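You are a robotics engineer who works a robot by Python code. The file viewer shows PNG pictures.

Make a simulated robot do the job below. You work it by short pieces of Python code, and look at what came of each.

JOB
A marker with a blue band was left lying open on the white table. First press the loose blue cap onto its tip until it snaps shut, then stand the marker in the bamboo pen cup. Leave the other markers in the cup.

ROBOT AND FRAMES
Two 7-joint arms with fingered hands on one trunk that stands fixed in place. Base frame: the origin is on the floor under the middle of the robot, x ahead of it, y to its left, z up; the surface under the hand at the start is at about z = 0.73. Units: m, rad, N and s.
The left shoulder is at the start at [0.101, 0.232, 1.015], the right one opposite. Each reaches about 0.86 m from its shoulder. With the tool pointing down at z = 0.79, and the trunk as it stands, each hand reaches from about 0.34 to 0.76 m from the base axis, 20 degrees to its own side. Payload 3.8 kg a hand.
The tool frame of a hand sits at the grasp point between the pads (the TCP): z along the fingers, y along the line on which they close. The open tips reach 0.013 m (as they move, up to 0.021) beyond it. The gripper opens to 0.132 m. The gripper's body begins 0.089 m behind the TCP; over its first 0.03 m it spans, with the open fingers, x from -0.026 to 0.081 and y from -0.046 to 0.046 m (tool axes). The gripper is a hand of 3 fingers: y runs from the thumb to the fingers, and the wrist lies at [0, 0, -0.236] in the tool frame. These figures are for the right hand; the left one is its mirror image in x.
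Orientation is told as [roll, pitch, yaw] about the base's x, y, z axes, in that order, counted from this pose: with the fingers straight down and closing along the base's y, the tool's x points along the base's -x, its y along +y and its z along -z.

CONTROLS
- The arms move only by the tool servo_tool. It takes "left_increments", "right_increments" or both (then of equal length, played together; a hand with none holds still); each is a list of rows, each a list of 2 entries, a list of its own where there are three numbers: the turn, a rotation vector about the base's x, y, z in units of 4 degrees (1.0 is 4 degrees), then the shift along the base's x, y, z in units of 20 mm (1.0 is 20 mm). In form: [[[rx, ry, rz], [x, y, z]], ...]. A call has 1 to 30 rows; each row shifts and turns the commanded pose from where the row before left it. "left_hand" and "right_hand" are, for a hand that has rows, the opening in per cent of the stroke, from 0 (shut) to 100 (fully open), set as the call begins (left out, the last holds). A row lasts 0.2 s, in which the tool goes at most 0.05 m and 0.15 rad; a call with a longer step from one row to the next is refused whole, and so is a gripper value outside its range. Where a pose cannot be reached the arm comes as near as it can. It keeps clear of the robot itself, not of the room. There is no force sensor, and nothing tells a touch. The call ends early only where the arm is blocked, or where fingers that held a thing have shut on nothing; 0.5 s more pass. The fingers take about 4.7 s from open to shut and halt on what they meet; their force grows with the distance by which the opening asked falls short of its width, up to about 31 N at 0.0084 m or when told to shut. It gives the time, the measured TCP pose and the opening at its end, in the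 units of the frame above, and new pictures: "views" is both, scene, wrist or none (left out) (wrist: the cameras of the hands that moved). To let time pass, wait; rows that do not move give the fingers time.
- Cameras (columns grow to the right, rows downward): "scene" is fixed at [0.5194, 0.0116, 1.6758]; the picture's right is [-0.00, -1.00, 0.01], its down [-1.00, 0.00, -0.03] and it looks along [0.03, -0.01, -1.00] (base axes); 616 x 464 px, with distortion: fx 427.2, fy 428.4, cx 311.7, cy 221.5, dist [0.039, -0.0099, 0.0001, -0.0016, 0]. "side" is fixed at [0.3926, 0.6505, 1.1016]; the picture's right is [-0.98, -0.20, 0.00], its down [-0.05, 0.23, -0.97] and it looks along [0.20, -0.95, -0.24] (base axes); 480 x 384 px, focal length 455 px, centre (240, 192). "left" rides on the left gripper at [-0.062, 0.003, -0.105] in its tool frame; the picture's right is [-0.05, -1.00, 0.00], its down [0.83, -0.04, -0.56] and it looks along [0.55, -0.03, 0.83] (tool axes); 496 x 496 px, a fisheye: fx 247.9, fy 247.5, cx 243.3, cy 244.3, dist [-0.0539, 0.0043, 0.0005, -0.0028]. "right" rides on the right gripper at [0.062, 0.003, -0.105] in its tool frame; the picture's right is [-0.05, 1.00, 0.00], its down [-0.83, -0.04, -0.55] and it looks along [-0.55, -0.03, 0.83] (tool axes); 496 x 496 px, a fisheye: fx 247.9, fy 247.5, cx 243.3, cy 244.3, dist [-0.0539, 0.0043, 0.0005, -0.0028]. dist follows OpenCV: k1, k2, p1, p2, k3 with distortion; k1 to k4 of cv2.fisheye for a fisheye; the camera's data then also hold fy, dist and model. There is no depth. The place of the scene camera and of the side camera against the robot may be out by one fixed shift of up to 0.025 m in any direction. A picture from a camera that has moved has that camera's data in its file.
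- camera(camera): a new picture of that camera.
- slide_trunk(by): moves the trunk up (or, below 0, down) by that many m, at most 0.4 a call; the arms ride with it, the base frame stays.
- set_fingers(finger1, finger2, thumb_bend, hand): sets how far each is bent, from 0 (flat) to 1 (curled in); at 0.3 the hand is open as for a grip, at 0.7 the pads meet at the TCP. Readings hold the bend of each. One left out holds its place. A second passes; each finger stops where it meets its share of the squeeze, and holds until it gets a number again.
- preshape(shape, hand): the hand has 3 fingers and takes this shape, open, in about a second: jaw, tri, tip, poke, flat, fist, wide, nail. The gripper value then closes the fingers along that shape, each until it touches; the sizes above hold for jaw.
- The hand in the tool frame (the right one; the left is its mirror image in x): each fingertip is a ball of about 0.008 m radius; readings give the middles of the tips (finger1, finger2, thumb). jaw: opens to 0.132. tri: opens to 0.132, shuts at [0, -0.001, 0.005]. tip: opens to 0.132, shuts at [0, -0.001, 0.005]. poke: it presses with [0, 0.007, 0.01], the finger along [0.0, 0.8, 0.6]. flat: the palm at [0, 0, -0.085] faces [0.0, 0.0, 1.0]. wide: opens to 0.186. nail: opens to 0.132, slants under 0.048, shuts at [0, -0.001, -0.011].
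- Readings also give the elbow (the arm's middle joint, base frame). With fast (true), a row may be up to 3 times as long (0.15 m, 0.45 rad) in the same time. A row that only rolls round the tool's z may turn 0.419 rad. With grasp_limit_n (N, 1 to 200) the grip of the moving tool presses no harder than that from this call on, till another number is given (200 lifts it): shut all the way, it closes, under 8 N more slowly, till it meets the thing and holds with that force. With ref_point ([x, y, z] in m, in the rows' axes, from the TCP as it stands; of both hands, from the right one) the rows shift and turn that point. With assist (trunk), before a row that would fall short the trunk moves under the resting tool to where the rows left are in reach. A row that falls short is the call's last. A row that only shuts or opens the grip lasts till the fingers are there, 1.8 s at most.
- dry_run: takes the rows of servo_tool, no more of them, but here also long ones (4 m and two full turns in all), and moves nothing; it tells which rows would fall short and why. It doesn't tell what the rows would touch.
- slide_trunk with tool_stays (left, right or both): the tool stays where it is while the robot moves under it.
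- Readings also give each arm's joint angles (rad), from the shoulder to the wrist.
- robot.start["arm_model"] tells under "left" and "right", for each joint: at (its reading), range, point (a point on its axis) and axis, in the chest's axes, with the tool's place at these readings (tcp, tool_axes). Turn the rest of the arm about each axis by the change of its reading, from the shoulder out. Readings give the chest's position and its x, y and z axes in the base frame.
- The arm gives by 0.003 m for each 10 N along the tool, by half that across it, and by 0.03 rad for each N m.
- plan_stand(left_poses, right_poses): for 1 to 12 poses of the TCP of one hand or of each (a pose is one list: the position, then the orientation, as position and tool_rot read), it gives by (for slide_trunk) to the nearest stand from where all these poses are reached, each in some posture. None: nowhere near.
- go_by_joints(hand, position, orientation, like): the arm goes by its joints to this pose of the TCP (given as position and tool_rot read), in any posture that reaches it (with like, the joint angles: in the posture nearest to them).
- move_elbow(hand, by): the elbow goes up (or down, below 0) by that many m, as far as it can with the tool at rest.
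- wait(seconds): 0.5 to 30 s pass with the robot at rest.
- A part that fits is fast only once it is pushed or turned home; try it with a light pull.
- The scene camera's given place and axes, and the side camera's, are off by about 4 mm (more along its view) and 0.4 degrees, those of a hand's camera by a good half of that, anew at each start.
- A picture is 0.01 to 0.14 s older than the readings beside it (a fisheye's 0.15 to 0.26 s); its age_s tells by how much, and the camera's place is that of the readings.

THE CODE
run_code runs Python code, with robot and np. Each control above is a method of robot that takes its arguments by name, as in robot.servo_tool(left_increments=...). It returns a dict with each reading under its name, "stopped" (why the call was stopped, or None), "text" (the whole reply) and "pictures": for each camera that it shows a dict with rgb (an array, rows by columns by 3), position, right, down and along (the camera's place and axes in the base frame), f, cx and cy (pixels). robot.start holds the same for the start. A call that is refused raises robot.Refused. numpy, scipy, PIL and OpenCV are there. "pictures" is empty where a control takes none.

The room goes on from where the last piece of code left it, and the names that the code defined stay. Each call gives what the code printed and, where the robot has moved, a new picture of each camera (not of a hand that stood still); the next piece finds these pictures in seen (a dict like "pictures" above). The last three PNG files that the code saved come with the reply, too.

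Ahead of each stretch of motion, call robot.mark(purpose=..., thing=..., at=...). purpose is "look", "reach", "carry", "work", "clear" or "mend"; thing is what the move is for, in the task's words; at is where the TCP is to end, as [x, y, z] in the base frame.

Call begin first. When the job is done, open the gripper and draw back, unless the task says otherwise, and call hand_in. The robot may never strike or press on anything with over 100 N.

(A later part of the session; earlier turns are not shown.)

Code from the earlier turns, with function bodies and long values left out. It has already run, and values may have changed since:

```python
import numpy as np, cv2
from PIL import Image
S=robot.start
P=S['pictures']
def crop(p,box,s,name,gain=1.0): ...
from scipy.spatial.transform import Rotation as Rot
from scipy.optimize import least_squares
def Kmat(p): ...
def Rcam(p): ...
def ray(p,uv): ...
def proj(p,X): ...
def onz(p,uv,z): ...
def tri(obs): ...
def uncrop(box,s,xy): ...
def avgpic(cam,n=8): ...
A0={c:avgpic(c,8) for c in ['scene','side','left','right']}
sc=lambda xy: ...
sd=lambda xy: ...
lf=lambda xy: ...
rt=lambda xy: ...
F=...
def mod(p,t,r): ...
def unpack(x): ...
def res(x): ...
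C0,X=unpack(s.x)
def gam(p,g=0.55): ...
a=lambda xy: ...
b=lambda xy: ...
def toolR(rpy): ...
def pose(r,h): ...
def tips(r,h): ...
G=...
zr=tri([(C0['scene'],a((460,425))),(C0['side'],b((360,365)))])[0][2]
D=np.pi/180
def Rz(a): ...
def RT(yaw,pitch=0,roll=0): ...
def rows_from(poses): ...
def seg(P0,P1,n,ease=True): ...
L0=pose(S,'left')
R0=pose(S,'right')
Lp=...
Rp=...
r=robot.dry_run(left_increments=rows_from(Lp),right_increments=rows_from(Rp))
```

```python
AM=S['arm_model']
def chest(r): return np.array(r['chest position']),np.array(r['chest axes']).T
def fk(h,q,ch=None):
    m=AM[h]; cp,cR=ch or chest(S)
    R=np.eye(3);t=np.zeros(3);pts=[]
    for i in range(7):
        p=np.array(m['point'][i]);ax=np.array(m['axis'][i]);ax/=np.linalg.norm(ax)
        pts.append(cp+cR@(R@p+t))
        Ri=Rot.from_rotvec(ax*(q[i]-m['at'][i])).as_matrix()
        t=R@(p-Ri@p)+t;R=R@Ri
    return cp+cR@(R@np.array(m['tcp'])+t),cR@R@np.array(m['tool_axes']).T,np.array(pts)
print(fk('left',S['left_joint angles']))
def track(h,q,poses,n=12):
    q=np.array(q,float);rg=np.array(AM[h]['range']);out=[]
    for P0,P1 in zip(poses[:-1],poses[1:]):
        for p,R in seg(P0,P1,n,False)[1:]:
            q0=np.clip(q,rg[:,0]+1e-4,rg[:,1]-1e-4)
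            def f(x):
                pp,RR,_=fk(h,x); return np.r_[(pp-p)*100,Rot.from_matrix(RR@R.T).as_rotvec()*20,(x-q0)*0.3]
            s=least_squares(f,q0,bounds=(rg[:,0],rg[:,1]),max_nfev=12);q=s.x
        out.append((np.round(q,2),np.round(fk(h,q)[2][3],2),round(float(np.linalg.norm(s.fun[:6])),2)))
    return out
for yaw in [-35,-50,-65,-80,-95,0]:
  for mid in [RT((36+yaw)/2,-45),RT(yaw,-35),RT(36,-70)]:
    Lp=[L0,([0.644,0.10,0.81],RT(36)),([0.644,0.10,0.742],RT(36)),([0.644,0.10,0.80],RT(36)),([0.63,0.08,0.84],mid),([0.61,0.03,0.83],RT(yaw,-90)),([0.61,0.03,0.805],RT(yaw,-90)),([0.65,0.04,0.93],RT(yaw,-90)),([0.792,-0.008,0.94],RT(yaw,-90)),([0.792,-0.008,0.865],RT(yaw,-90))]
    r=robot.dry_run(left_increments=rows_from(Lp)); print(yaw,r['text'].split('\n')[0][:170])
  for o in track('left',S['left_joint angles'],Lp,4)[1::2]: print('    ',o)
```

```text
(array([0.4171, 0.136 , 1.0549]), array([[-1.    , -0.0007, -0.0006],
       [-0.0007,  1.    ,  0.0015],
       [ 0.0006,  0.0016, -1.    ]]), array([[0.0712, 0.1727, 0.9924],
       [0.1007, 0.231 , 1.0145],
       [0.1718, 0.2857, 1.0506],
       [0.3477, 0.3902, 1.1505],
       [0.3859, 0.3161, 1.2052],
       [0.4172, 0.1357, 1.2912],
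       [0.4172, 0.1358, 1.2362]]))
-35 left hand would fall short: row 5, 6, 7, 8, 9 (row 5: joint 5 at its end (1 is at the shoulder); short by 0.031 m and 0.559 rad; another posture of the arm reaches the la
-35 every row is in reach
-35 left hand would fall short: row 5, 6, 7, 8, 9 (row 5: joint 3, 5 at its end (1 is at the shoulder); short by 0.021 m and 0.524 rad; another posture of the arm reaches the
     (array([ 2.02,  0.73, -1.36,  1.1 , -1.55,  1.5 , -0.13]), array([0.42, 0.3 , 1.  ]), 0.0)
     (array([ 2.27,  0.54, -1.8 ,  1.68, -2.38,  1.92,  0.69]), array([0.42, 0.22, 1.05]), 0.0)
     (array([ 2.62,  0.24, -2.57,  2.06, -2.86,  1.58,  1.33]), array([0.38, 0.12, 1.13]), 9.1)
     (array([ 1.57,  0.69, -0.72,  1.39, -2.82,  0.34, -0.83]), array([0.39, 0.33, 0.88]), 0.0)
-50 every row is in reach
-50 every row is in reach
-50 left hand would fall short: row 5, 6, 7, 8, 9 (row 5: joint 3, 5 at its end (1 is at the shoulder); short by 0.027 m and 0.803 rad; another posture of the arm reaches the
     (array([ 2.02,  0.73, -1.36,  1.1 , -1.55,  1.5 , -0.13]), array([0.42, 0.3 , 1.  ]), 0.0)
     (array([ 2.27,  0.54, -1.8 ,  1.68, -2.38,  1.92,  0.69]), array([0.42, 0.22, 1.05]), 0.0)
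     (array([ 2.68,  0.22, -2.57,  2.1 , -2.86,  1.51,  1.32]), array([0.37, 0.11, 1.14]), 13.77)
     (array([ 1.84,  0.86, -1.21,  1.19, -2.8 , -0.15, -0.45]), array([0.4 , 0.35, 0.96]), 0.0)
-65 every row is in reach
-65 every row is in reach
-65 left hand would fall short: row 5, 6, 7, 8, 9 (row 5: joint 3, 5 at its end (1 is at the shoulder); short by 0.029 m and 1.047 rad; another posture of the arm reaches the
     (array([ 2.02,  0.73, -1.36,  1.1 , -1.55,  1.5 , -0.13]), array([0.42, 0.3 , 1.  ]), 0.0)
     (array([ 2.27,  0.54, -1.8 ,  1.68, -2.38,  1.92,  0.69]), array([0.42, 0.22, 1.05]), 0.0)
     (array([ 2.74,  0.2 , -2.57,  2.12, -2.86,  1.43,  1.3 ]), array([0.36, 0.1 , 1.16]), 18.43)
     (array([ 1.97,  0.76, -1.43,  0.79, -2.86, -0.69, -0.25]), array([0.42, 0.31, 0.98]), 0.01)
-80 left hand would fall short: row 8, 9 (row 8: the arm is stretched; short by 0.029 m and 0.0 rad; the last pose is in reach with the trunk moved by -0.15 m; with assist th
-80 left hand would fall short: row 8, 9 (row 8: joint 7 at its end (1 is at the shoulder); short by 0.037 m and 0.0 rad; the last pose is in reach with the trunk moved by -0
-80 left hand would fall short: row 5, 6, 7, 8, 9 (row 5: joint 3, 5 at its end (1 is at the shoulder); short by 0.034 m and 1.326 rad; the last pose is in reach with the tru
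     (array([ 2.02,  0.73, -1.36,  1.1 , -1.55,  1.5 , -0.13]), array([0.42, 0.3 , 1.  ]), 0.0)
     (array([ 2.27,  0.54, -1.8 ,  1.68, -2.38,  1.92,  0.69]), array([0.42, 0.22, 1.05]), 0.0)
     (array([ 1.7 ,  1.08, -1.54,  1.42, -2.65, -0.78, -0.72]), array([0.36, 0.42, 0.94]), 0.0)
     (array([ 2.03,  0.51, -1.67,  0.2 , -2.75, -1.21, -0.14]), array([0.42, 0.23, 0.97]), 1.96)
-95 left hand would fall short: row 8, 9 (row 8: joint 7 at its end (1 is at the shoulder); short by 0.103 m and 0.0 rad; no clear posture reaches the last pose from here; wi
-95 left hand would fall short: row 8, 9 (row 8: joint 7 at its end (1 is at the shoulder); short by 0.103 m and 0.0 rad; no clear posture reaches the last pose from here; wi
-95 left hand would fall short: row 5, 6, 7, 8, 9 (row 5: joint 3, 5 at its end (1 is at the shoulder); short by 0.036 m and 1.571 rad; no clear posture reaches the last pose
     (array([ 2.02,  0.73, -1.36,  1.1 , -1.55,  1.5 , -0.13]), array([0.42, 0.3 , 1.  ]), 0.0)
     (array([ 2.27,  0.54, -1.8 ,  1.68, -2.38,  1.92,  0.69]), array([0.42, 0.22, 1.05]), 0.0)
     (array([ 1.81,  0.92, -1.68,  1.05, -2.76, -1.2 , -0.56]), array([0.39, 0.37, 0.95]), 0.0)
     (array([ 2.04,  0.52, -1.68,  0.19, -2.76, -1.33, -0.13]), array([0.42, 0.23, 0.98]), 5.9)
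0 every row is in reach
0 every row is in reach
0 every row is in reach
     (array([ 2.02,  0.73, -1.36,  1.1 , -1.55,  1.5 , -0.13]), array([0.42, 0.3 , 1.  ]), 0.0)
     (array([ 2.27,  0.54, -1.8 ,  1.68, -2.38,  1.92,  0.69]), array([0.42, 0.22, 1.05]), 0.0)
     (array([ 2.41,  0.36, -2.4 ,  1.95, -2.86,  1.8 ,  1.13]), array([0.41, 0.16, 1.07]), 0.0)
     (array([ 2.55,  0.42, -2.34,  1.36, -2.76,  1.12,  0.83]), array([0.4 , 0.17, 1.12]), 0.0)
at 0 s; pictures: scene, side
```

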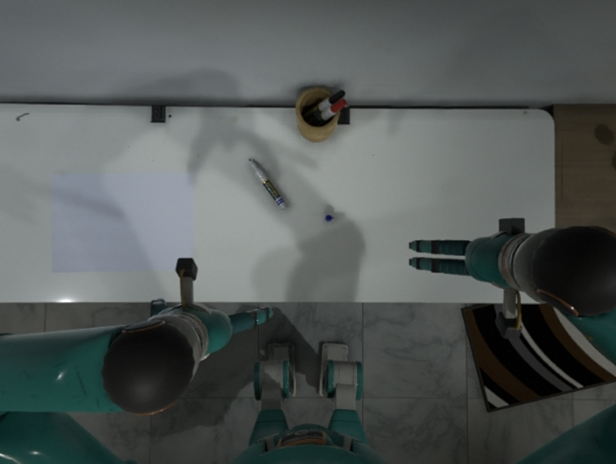

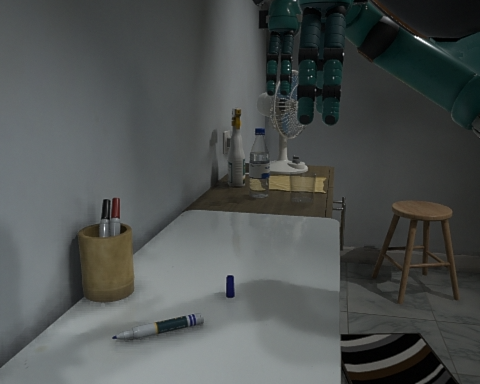

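```python
CMD={'left':pose(S,'left'),'right':pose(S,'right')}
LAST=S
def show(r,hs=('left','right')):
    print('t',r['time_s'],'stopped',r['stopped'],'chest',r.get('chest position'))
    for h in hs: print(h,r[h+'_position'],r[h+'_tool_rot'],'w',r[h+'_grip_width'],'bend',r[h+'_bend'],'\n   tips',np.array(r[h+'_fingertips']).tolist(),'\n   q',r[h+'_joint angles'],'elb',r[h+'_elbow'])
def play(left=None,right=None,dry=False,**kw):
    global LAST
    a={}
    if left: a['left_increments']=rows_from(left)
    if right: a['right_increments']=rows_from(right)
    if dry: 
        t=robot.dry_run(**a)['text']; print(t); return t
    r=robot.servo_tool(**a,**kw); LAST=r
    for h,pp in (('left',left),('right',right)):
        if pp:
            CMD[h]=(np.array(pp[-1][0],float),pp[-1][1]); p,R=pose(r,h)
            print(h,'err',p-CMD[h][0],Rot.from_matrix(R@CMD[h][1].T).as_rotvec())
    show(r); return r
robot.mark(purpose='reach',thing='marker with the blue band (left hand) and loose blue cap (right hand)',at=[0.644,0.10,0.745])
r=play(seg(CMD['left'],([0.644,0.10,0.795],RT(36)),15),seg(CMD['right'],([0.561,-0.041,0.81],RT(65)),15),left_hand=32,right_hand=30)
print(r['text'])
r1=r
A1={c:avgpic(c,6) for c in ['left','right','side','scene']}
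crop(gam(A1['left'],.7),(100,60,400,360),3,'a.png',1.2)
crop(gam(A1['right'],.7),(100,60,400,360),3,'b.png',1.2)
crop(gam(A1['side'],.7),(60,150,310,360),4,'c.png',1.2)
```

```text
left err [-0.0009  0.     -0.0023] [0.0024 0.0018 0.0007]
right err [-0.0006 -0.0007  0.    ] [-0.0033  0.0048 -0.0055]
t 3.4 stopped None chest [0.0544, -0.0011, 1.0031]
left [0.6431, 0.1, 0.7927] [0.003, 0.0, 0.629] w 0.0432 bend [0.58, 0.58, 0.57] 
   tips [[-0.0118, 0.0289, 0.0053], [0.0126, 0.0289, 0.0049], [0.0003, -0.0298, 0.0035]] 
   q [2.171, 0.764, -1.494, 1.114, -1.396, 1.499, -0.127] elb [0.4171, 0.2981, 1.042]
right [0.5604, -0.0417, 0.81] [0.003, 0.005, 1.129] w 0.0404 bend [0.58, 0.58, 0.58] 
   tips [[0.0121, 0.0272, 0.0044], [-0.0122, 0.0273, 0.0057], [-0.0002, -0.0279, 0.004]] 
   q [2.192, 0.789, -1.426, 1.47, -1.414, 1.529, 1.599] elb [0.4162, -0.3017, 1.0574]
time_s: 3.4
left_position: [0.6431, 0.1, 0.7927]
left_tool_rot: [0.003, 0.0, 0.629]
left_grip_width: 0.0432
left_shape: jaw
left_bend: [0.58, 0.58, 0.57]
left_fingertips: [[-0.0118, 0.0289, 0.0053], [0.0126, 0.0289, 0.0049], [0.0003, -0.0298, 0.0035]]
left_joint angles: [2.171, 0.764, -1.494, 1.114, -1.396, 1.499, -0.127]
left_elbow: [0.4171, 0.2981, 1.042]
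right_position: [0.5604, -0.0417, 0.81]
right_tool_rot: [0.003, 0.005, 1.129]
right_grip_width: 0.0404
right_shape: jaw
right_bend: [0.58, 0.58, 0.58]
right_fingertips: [[0.0121, 0.0272, 0.0044], [-0.0122, 0.0273, 0.0057], [-0.0002, -0.0279, 0.004]]
right_joint angles: [2.192, 0.789, -1.426, 1.47, -1.414, 1.529, 1.599]
right_elbow: [0.4162, -0.3017, 1.0574]
left joints allow a turn about the tool's z of: [2.793, -3.142]
right joints allow a turn about the tool's z of: [1.396, -4.538]
trunk travel left (down, up): [-0.302, 0.18]
chest position: [0.0544, -0.0011, 1.0031]
chest axes: [[0.8443, -0.0001, -0.5359], [0.0, 1.0, -0.0001], [0.5359, 0.0001, 0.8443]]
at 3 s; pictures: scene, right, left, side, a.png, b.png, c.png
```

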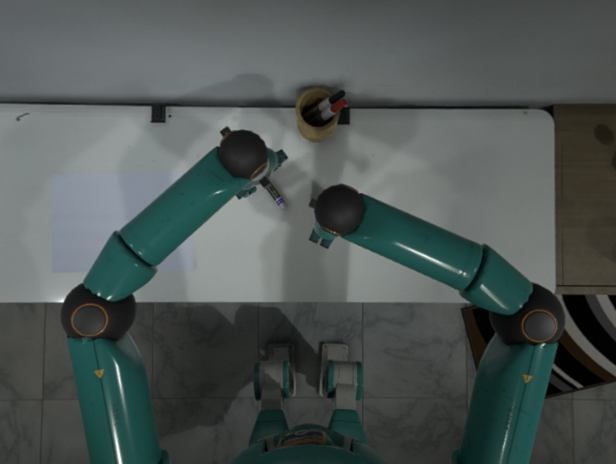

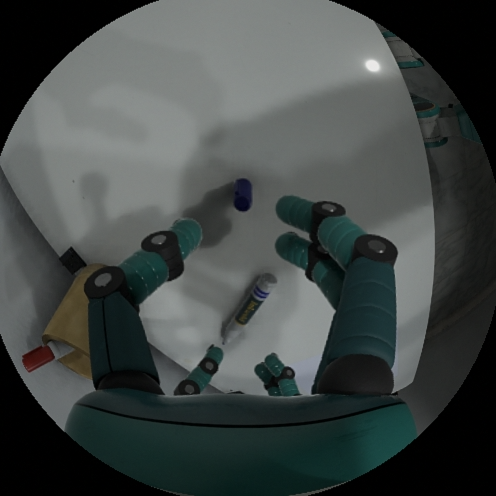

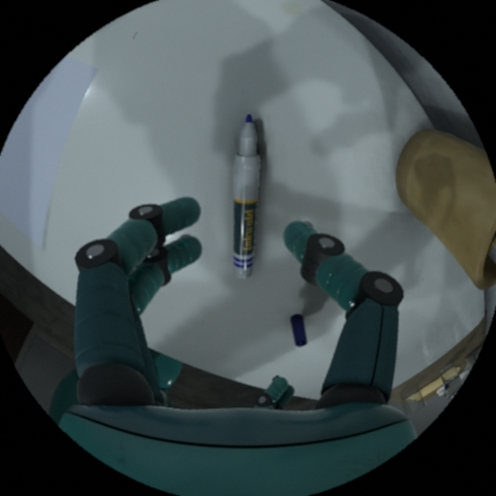

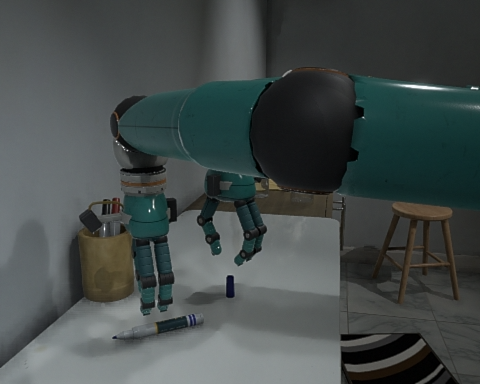

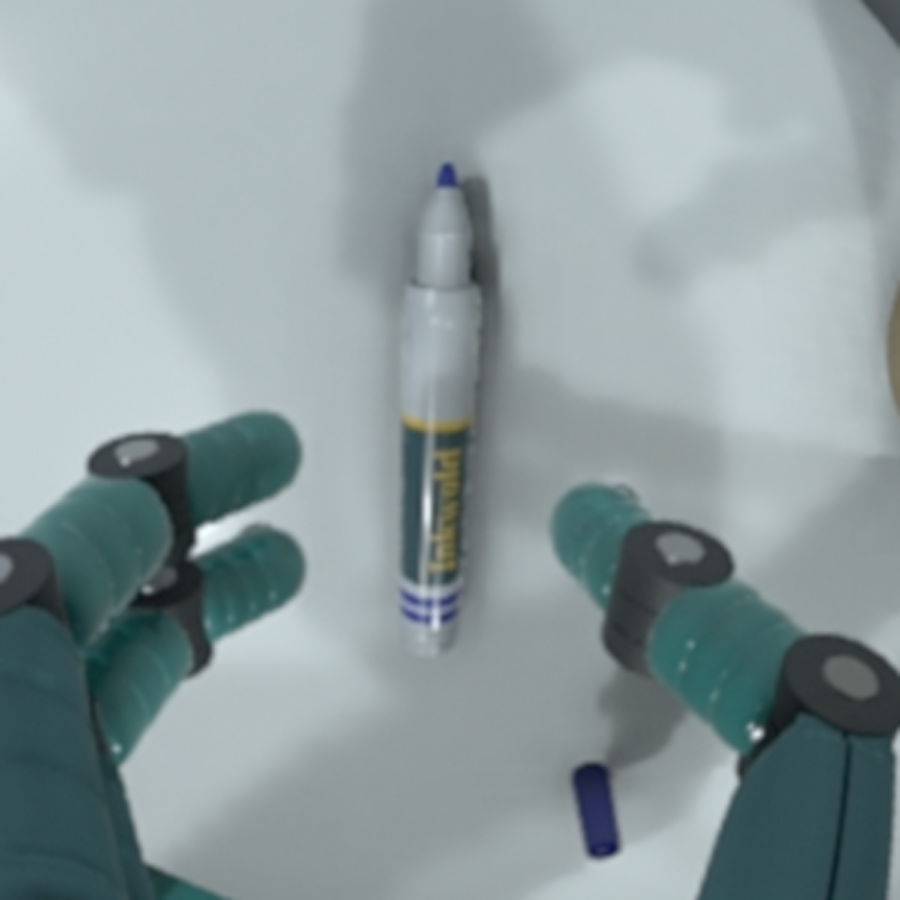

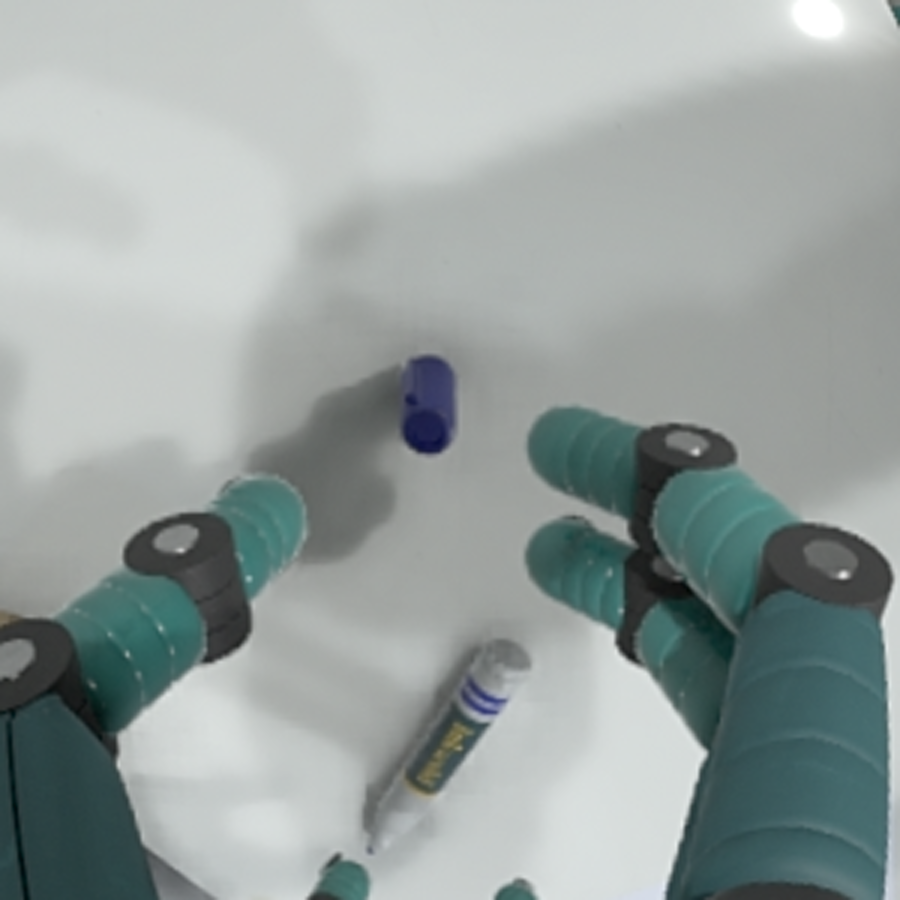

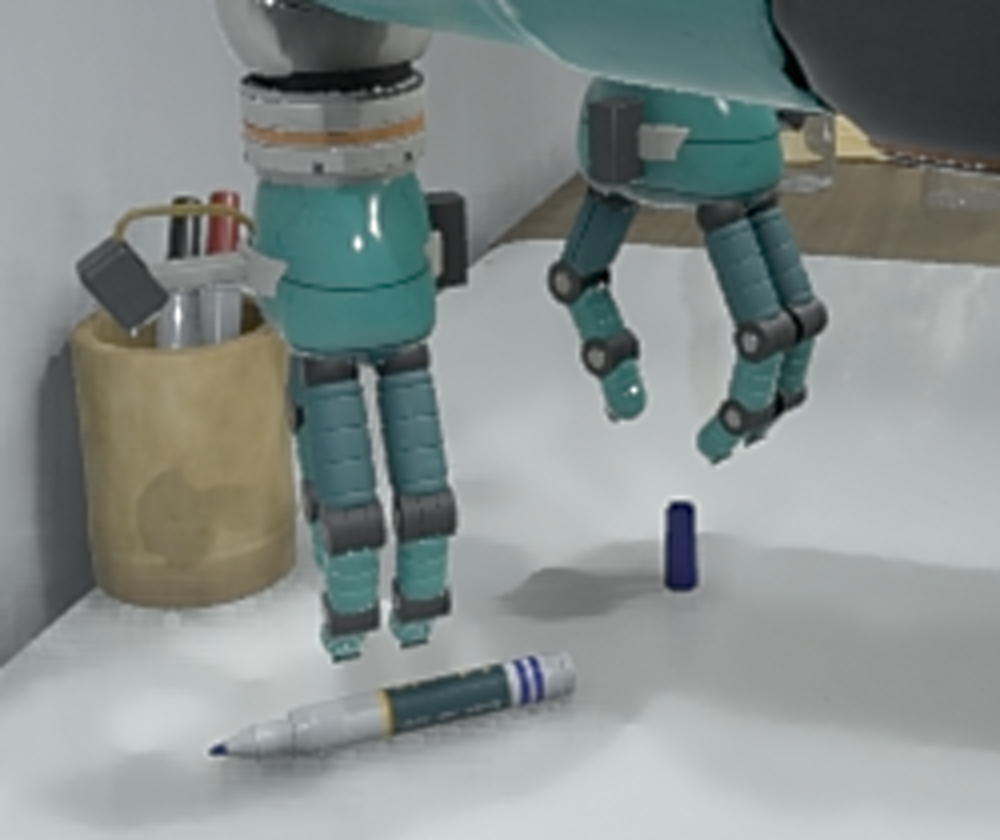

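```python
def overlay(p,box,s,name,pts=(),balls=(),lines=(),g=.7,gain=1.2,cam=None):
    cam=cam or p; x0,y0,x1,y1=box
    c=np.clip(gam(p,g)[y0:y1,x0:x1]*gain,0,255).astype(np.uint8)
    c=cv2.resize(c,None,fx=s,fy=s,interpolation=cv2.INTER_CUBIC)
    f=lambda X:((np.atleast_2d(proj(cam,X))-[x0,y0]+.5)*s-.5)
    for X in pts: cv2.drawMarker(c,tuple(np.round(f(X)[0]).astype(int).tolist()),(255,0,0),cv2.MARKER_CROSS,12,1)
    for X,rad in balls:
        d=np.array(X)-cam['position'];d/=np.linalg.norm(d);u=np.cross(d,[.3,.5,.8]);u/=np.linalg.norm(u);v=np.cross(d,u)
        t=np.linspace(0,2*np.pi,40)[:,None]
        cv2.polylines(c,[np.round(f(X+rad*(np.cos(t)*u+np.sin(t)*v))).astype(np.int32)],True,(255,255,0),1)
    for Ln in lines: cv2.polylines(c,[np.round(f(Ln)).astype(np.int32)],False,(255,0,0),1)
    if name: Image.fromarray(c).save(name)
    return c
bl=[(X,0.008) for h in ['left','right'] for X in tips(r1,h)]
overlay(A1['left'],(160,105,330,290),6,'a.png',pts=X,balls=bl)
overlay(A1['right'],(160,170,330,385),5,'b.png',pts=X,balls=bl)
overlay(A1['side'],(100,225,270,350),6,'c.png',pts=X,balls=bl,cam=C0['side'])
for h in ['left','right']:
    for rr,pp in ((S,P[h]),(r1,A1[h])):
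        p,R=pose(rr,h); print(h,R.T@(pp['position']-p),R.T@pp['along'])
```

```text
left [-0.0615  0.0032 -0.1034] [ 0.5557 -0.0287  0.8308]
left [-0.0633  0.0036 -0.1039] [ 0.5553 -0.0296  0.8311]
right [ 0.0598  0.0027 -0.1068] [-0.5539 -0.0278  0.8321]
right [ 0.0601  0.0019 -0.1051] [-0.555  -0.0288  0.8314]
at 3 s; pictures: a.png, b.png, c.png
```

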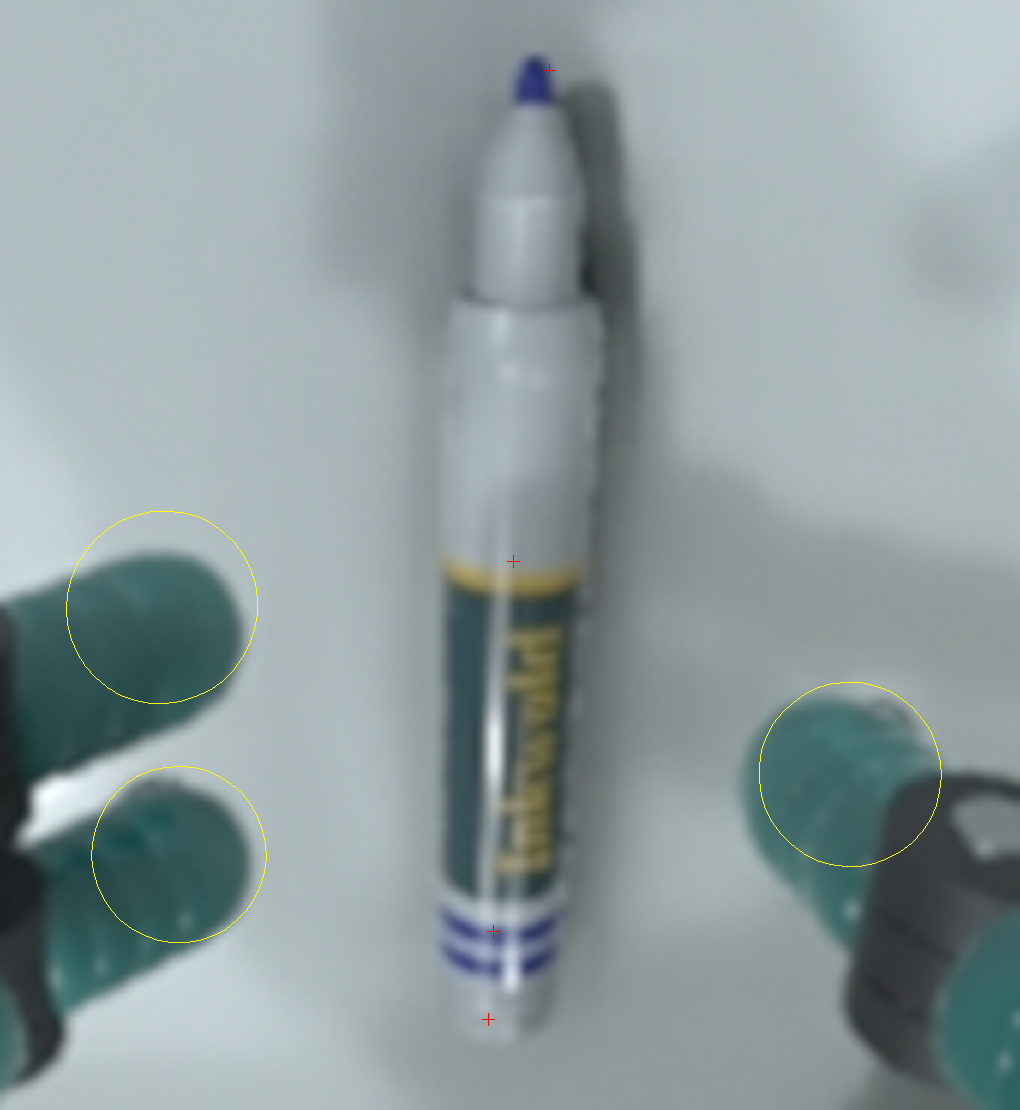

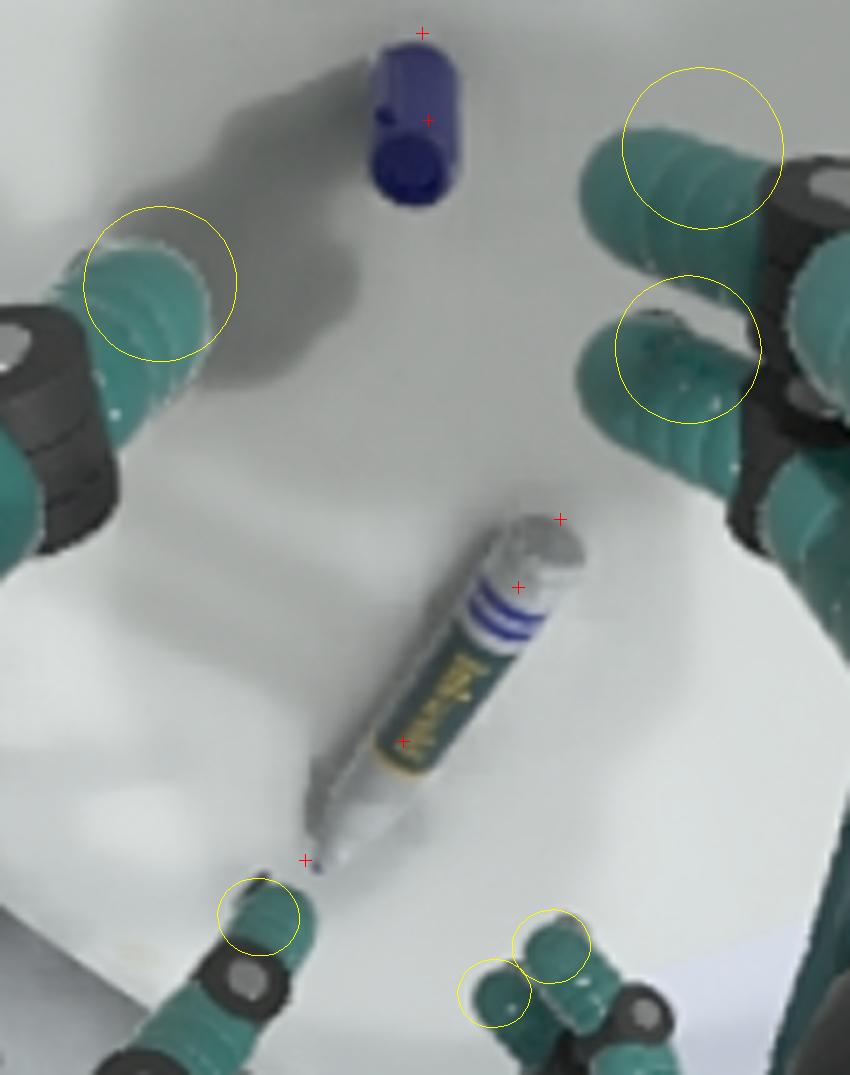

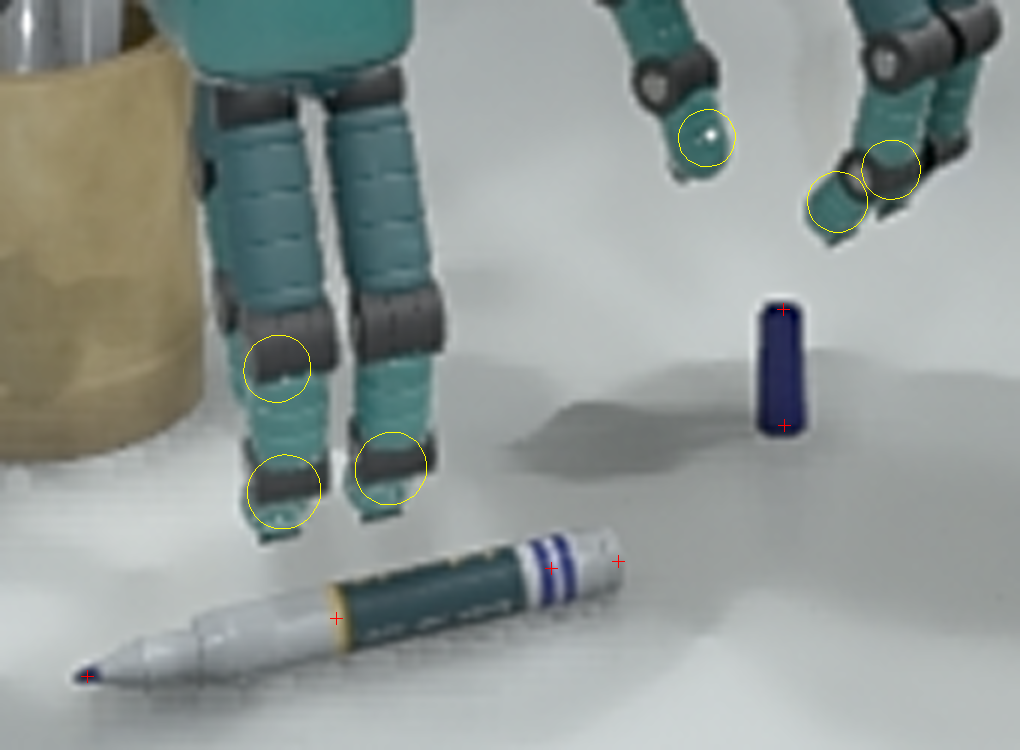

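```python
def tile(ims,name): Image.fromarray(np.concatenate(ims,1)).save(name)
bl=[(X_,0.0075) for h in ['left','right'] for X_ in tips(S,h)]
tile([overlay(A0['left'],(80,190,140,270),8,None,balls=bl,g=.55,gain=1.4),overlay(A0['left'],(340,200,400,280),8,None,balls=bl,g=.55,gain=1.4)],'a.png')
tile([overlay(A0['right'],(85,200,145,280),8,None,balls=bl),overlay(A0['right'],(340,180,400,260),8,None,balls=bl)],'b.png')
tile([overlay(A1['left'],(245,305,325,410),8,None,balls=[(X_,0.0075) for X_ in tips(r1,'right')],g=.55,gain=1.4)],'c.png')
for h in ['left','right']:
    print(h,fk(h,r1[h+'_joint angles'],chest(r1))[0],pose(r1,h)[0],CMD[h][0],A1[h]['position']-pose(r1,h)[1]@np.array([-.062 if h=='left' else .062,.003,-.105]))
    print(h,fk(h,S[h+'_joint angles'])[0],pose(S,h)[0],A0[h]['position']-pose(S,h)[1]@np.array([-.062 if h=='left' else .062,.003,-.105]),P[h]['position']-A0[h]['position'])
print(robot.camera(camera='left')['text'])
```

```text
left [0.6426 0.0981 0.7918] [0.6431 0.1    0.7927] [0.644 0.1   0.795] [0.6437 0.1013 0.7916]
left [0.4171 0.136  1.0549] [0.4185 0.1363 1.0567] [0.418  0.1365 1.0551] [0. 0. 0.]
right [ 0.5603 -0.0425  0.8091] [ 0.5604 -0.0417  0.81  ] [ 0.561 -0.041  0.81 ] [ 0.5622 -0.0405  0.8101]
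right [ 0.5    -0.2201  1.0691] [ 0.5004 -0.2173  1.0684] [ 0.5026 -0.2176  1.0702] [0. 0. 0.]
taken
at 3 s; pictures: a.png, b.png, c.png
```

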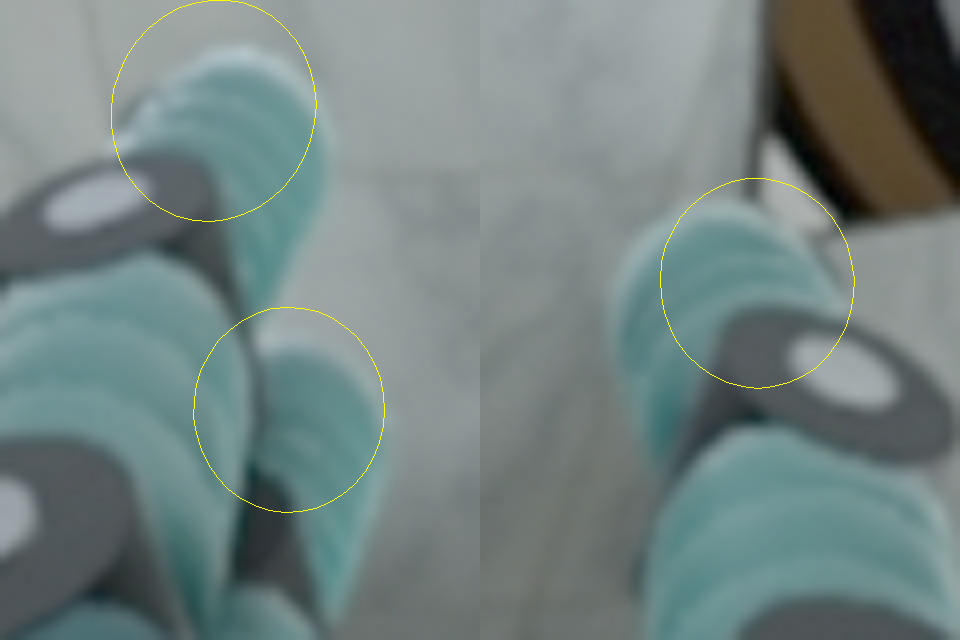

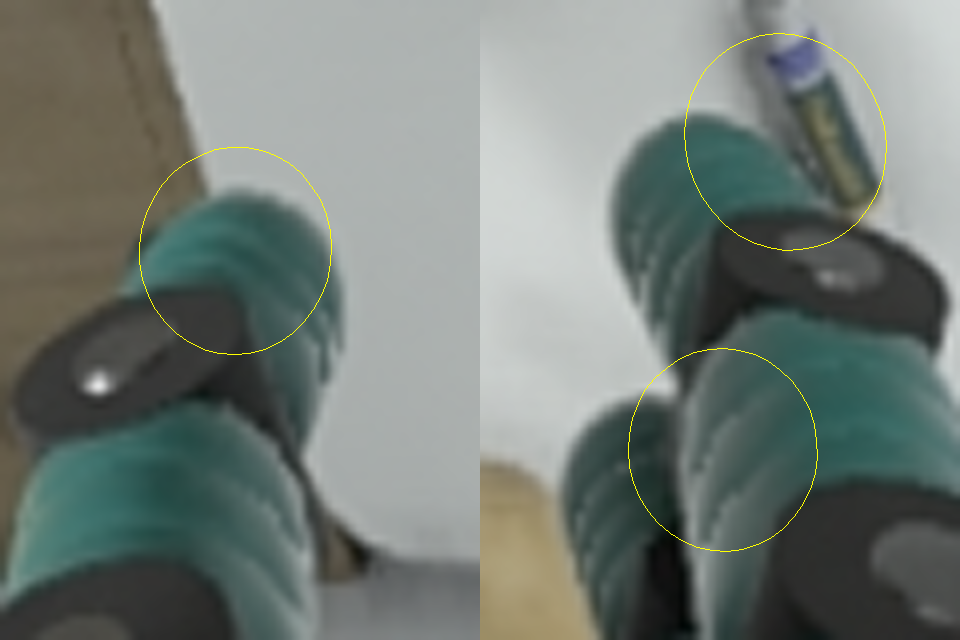

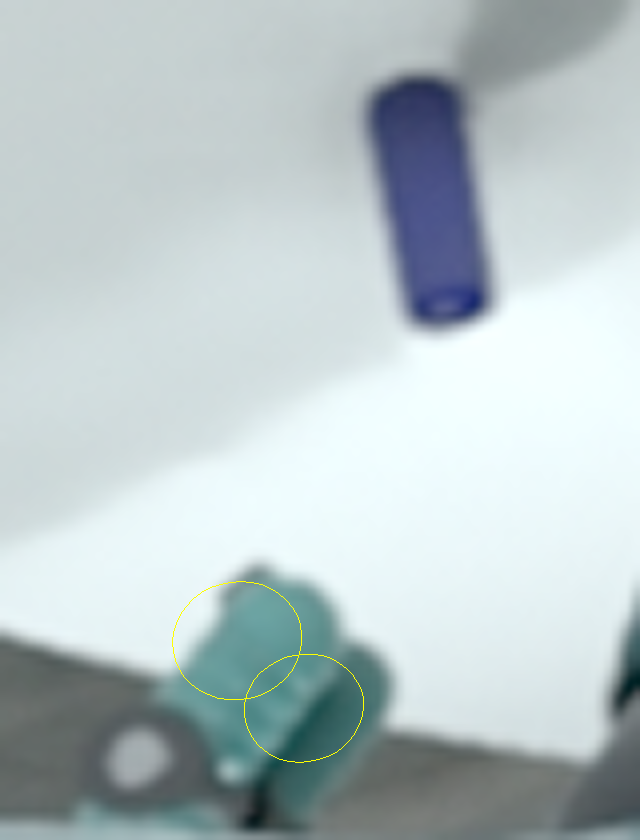

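```python
NOM={'left':np.array([-.062,.003,-.105]),'right':np.array([.062,.003,-.105])}
SH=[dict(r=S,pics=A0,cmd=None),dict(r=r1,pics=A1,cmd=dict(CMD))]
OBS=[]  # (shot, cam, key, uv, sigma)
for k,v in F.items():
    for c,uv in v.items():
        if k in('tip','capb','capt'): OBS.append((0,c,k,uv,0.6))
        elif k!='end': OBS.append((0,c,k,uv,1.0))
l1=lambda xy:uncrop((160,105),6,xy); q1=lambda xy:uncrop((160,170),5,xy); s1=lambda xy:uncrop((100,225),6,xy); l1b=lambda xy:uncrop((245,305),8,xy)
OBS+=[(1,'left','tip',l1((534,82)),.6),(1,'left','ring',l1((513,561)),.7),(1,'left','band',l1((499,935)),.8),(1,'left','capb',l1b((417,108)),.7),(1,'left','capt',l1b((449,303)),.6),
(1,'right','tip',q1((317,868)),.7),(1,'right','ring',q1((404,753)),.8),(1,'right','band',q1((510,604)),.8),(1,'right','end',q1((553,541)),1),(1,'right','capb',q1((415,82)),.7),(1,'right','capt',q1((414,170)),.6),
(1,'side','end',s1((617,563)),.7),(0,'scene','end',F['end']['scene'],.7),(0,'left','end',F['end']['left'],.8),
(1,'left','sh',l1((526,298)),.7),(1,'side','sh',s1((196,645)),.7),(1,'left','cone',l1((530,194)),.7),(1,'side','cone',s1((143,660)),.9),(1,'left','nib',l1((535,57)),.7),(1,'side','nib',s1((74,680)),.7)]
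OBS+=[(1,'left',('left',0),l1((157,636)),1.2),(1,'left',('left',1),l1((172,864)),1.2),(1,'left',('left',2),l1((830,787)),1.2),
(1,'right',('right',0),q1((651,199)),1.2),(1,'right',('right',1),q1((641,382)),1.2),(1,'right',('right',2),q1((136,315)),1.2),
(1,'right',('left',2),q1((277,923)),.9),(1,'right',('left',0),q1((503,998)),.9),(1,'right',('left',1),q1((557,951)),.9),
(1,'side',('right',2),s1((700,150)),.8),(1,'side',('right',1),s1((834,208)),.8),(1,'side',('left',0),s1((277,500)),.9),(1,'side',('left',1),s1((381,478)),.9),
(1,'left',('right',1),l1b((283,632)),1),(1,'left',('right',0),l1b((342,688)),1),
(0,'left',('left',0),uncrop((80,190),8,(235,150)),1.5),(0,'left',('left',1),uncrop((80,190),8,(298,432)),1.5),(0,'left',('left',2),uncrop((340,200),8,(712-480,308)),1.5),
(0,'right',('right',2),uncrop((85,200),8,(243,298)),1.5),(0,'right',('right',0),uncrop((340,180),8,(707-480,215)),1.5),(0,'right',('right',1),uncrop((340,180),8,(650-480,490)),1.5)]
MR={h:Rot.from_matrix(np.array([pose(s_['r'],h)[1].T@Rcam(s_['pics'][h]) for s_ in SH])).mean().as_matrix() for h in NOM}
def setcam(p,pos,R):
    q=dict(p);q['position']=pos;q['right'],q['down'],q['along']=R.T;return q
def rv(v): return Rot.from_rotvec(v).as_matrix()
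def BA(verbose=True):
    global CAM,TP,PT,BX
    keys=sorted({o[2] for o in OBS if isinstance(o[2],str)}); n=len(SH); base=33+12*n
    def un(x):
        CAM={};TP={}
        for i,s_ in enumerate(SH):
            CAM[i,'scene']=mod(P['scene'],x[:3]+x[3:6],x[6:9]);CAM[i,'side']=mod(P['side'],x[:3]+x[9:12],x[12:15])
            for j,h in enumerate(NOM):
                p,R=pose(s_['r'],h);e=x[33+12*i+6*j:][:6];p=p+e[:3];R=rv(e[3:])@R;TP[i,h]=(p,R)
                m=x[15+6*j:][:6];CAM[i,h]=setcam(P[h],p+R@(NOM[h]+m[:3]),R@rv(m[3:])@MR[h])
        return CAM,TP,dict(zip(keys,x[base:].reshape(-1,3)))
    def pt(o,x,TP,PT):
        if isinstance(o[2],str): return PT[o[2]]
        h,j=o[2];t=np.array(SH[o[0]]['r'][h+'_fingertips'][j],float)
        t[0]=[.012,-.012,0][j]*(1 if h=='right' else -1)
        t=t+np.array([0,-x[27] if j<2 else x[28],x[29] if j<2 else x[30]]);return TP[o[0],h][0]+TP[o[0],h][1]@t
    def res(x):
        CAM,TP,PT=un(x);r=[x[:3]/.015,x[3:6]/.004,x[6:9]/.006,x[9:12]/.004,x[12:15]/.006,x[15:18]/.002,x[18:21]/.004,x[21:24]/.002,x[24:27]/.004,x[27:33]/.001,[(x[27]-x[28])/.0005]]
        for i,s_ in enumerate(SH):
            for j,h in enumerate(NOM):
                e=x[33+12*i+6*j:][:6];r+=[e[:3]/.0009,e[3:]/.0012]
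                r.append((TP[i,h][0]+TP[i,h][1]@NOM[h]-s_['pics'][h]['position'])/.0009)
        for o in OBS: r.append((proj(CAM[o[0],o[1]],pt(o,x,TP,PT))-o[3])/o[4])
        return np.concatenate(r)
    x0=np.r_[np.zeros(base),np.concatenate([tri([(C0[o[1]] if o[1] in('scene','side') else SH[o[0]]['pics'][o[1]],o[3]) for o in OBS if o[2]==k])[0] for k in keys])]
    s=least_squares(res,x0,x_scale=1e-3);BX=s.x;CAM,TP,PT=un(s.x)
    sg=np.sqrt(np.diag(np.linalg.inv(s.jac.T@s.jac)))
    print('cost',s.cost,len(OBS)); print(s.x[:33].reshape(-1,3))
    for k,g in zip(keys,sg[base:].reshape(-1,3)): print(k,PT[k],g)
    for h in NOM: print(h,TP[n-1,h][0])
    for o in OBS:
        e=proj(CAM[o[0],o[1]],pt(o,s.x,TP,PT))-o[3]
        if np.abs(e).max()>1.8*o[4]: print('  big',o[:3],e)
BA()
ax=PT['nib']-PT['band'];ax/=np.linalg.norm(ax);print(ax,np.degrees(np.arctan2(ax[1],ax[0])))
for k in ['band','ring','sh','cone','nib']: print(k,(PT[k]-PT['end'])@ax)
def width(cam,u,v,X): 
    o,d1=ray(cam,u);_,d2=ray(cam,v);return 2*np.linalg.norm(X-o)*np.sin(np.arccos(d1@d2)/2)
print('barrel',width(CAM[1,'left'],l1((443,575)),l1((582,580)),PT['ring']),'sh',width(CAM[1,'left'],l1((452,305)),l1((602,310)),PT['sh']),'neck',width(CAM[1,'left'],l1((476,250)),l1((582,252)),PT['cone']),'capb',width(CAM[1,'right'],q1((371,85)),q1((460,85)),PT['capb']),'capt',width(CAM[1,'right'],q1((371,170)),q1((457,170)),PT['capt']))
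```

```text
cost 60.571404905744075 59
[[ 0.0055 -0.0065 -0.0164]
 [ 0.0013 -0.0002 -0.0005]
 [-0.0008 -0.002   0.0053]
 [-0.0009 -0.0002 -0.0007]
 [ 0.0059 -0.0013  0.0051]
 [-0.0037 -0.0004 -0.0003]
 [-0.0011  0.0004  0.0024]
 [ 0.0046  0.0033 -0.0038]
 [-0.0003  0.0002  0.0054]
 [ 0.0002  0.0002  0.    ]
 [ 0.0009 -0.     -0.    ]]
band [0.5963 0.0651 0.7368] [0.0007 0.0008 0.0011]
capb [ 0.562  -0.039   0.7263] [0.0007 0.0007 0.0012]
capt [ 0.5624 -0.0383  0.761 ] [0.0006 0.0007 0.001 ]
cone [0.6757 0.1247 0.7371] [0.0008 0.0008 0.0019]
end [0.5824 0.0555 0.7343] [0.0008 0.0009 0.0013]
nib [0.6881 0.134  0.7361] [0.0008 0.0008 0.0016]
ring [0.6398 0.0979 0.7359] [0.0007 0.0007 0.0012]
sh [0.6661 0.1175 0.7378] [0.0008 0.0008 0.0016]
tip [0.6859 0.1321 0.7357] [0.0007 0.0007 0.0013]
left [0.6416 0.1016 0.7929]
right [ 0.5626 -0.0425  0.8095]
  big (0, 'side', 'capt') [-0.4246  1.2959]
  big (1, 'left', ('left', 0)) [ 0.4851 -2.1731]
  big (1, 'side', ('right', 2)) [ 0.5869 -1.5338]
[ 0.7994  0.6008 -0.0063] 36.92524959600039
band 0.016891778500809074
ring 0.0713916397681032
sh 0.10414996428587653
cone 0.11612281396961029
nib 0.13171878401054463
barrel 0.016446544509014126 sh 0.01635359481438621 neck 0.011403625587647452 capb 0.01458240289543578 capt 0.011923871372755336
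at 3 s; pictures: none, as the robot has not moved
```

```python
ax[2]=0
gL=PT['ring']+0.0066*ax; gL[2]=0.7425
RL=RT(36.8); RR=RT(65)
gR=np.array([0.5622,-0.0387,0.727+0.016+0.005])-RR@np.array([0,0.003,0])
def rel(h,tgt,R,cur):
    # move the commanded pose by the measured miss
    return (CMD[h][0]+np.array(tgt)-cur[0],R)
TL=rel('left',gL,RL,TP[1,'left']);TR=rel('right',gR,RR,TP[1,'right'])
print(gL,gR,TL[0],TR[0])
robot.mark(purpose='reach',thing='marker with the blue band (left hand) and loose blue cap (right hand)',at=gL.tolist())
r2=play(seg(CMD['left'],TL,7),seg(CMD['right'],TR,7),left_hand=21,right_hand=14)
A2={c:avgpic(c,6) for c in ['left','right','side','scene']}
SH.append(dict(r=r2,pics=A2,cmd=dict(CMD)))
def hcam(h,p,R):
    m=BX[15+6*(h=='right'):][:6]; return setcam(P[h],p+R@(NOM[h]+m[:3]),R@rv(m[3:])@MR[h])
bl=[(X_,0.0077) for h in ['left','right'] for X_ in tips(r2,h)]
overlay(A2['left'],(160,120,330,340),5,'a.png',pts=PT.values(),balls=bl,cam=hcam('left',*pose(r2,'left')))
overlay(A2['right'],(180,170,310,290),8,'b.png',pts=PT.values(),balls=bl,cam=hcam('right',*pose(r2,'right')))
overlay(A2['side'],(100,240,270,365),6,'c.png',pts=PT.values(),balls=bl,cam=CAM[1,'side']);
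```

```text
[0.6451 0.1019 0.7425] [ 0.5649 -0.04    0.748 ] [0.6475 0.1003 0.7446] [ 0.5633 -0.0384  0.7485]
left err [-0.0005  0.0019  0.0008] [ 0.001  -0.003  -0.0053]
right err [0.0005 0.0003 0.0007] [-0.0028  0.0035 -0.0075]
t 5.3 stopped None chest [0.054, -0.0012, 1.0032]
left [0.647, 0.1022, 0.7454] [-0.001, -0.003, 0.637] w 0.0277 bend [0.62, 0.62, 0.62] 
   tips [[-0.0121, 0.0209, 0.0046], [0.0121, 0.0214, 0.0053], [0.0002, -0.0225, 0.0036]] 
   q [2.096, 0.738, -1.51, 1.091, -1.436, 1.422, -0.133] elb [0.4206, 0.2934, 1.0184]
right [0.5638, -0.0381, 0.7492] [0.002, 0.004, 1.127] w 0.0177 bend [0.65, 0.65, 0.65] 
   tips [[0.0124, 0.0176, 0.0054], [-0.012, 0.017, 0.0043], [-0.0003, -0.0179, 0.0037]] 
   q [2.101, 0.75, -1.464, 1.456, -1.491, 1.438, 1.604] elb [0.418, -0.2931, 1.0223]
at 5 s; pictures: scene, right, left, side, a.png, b.png, c.png
```

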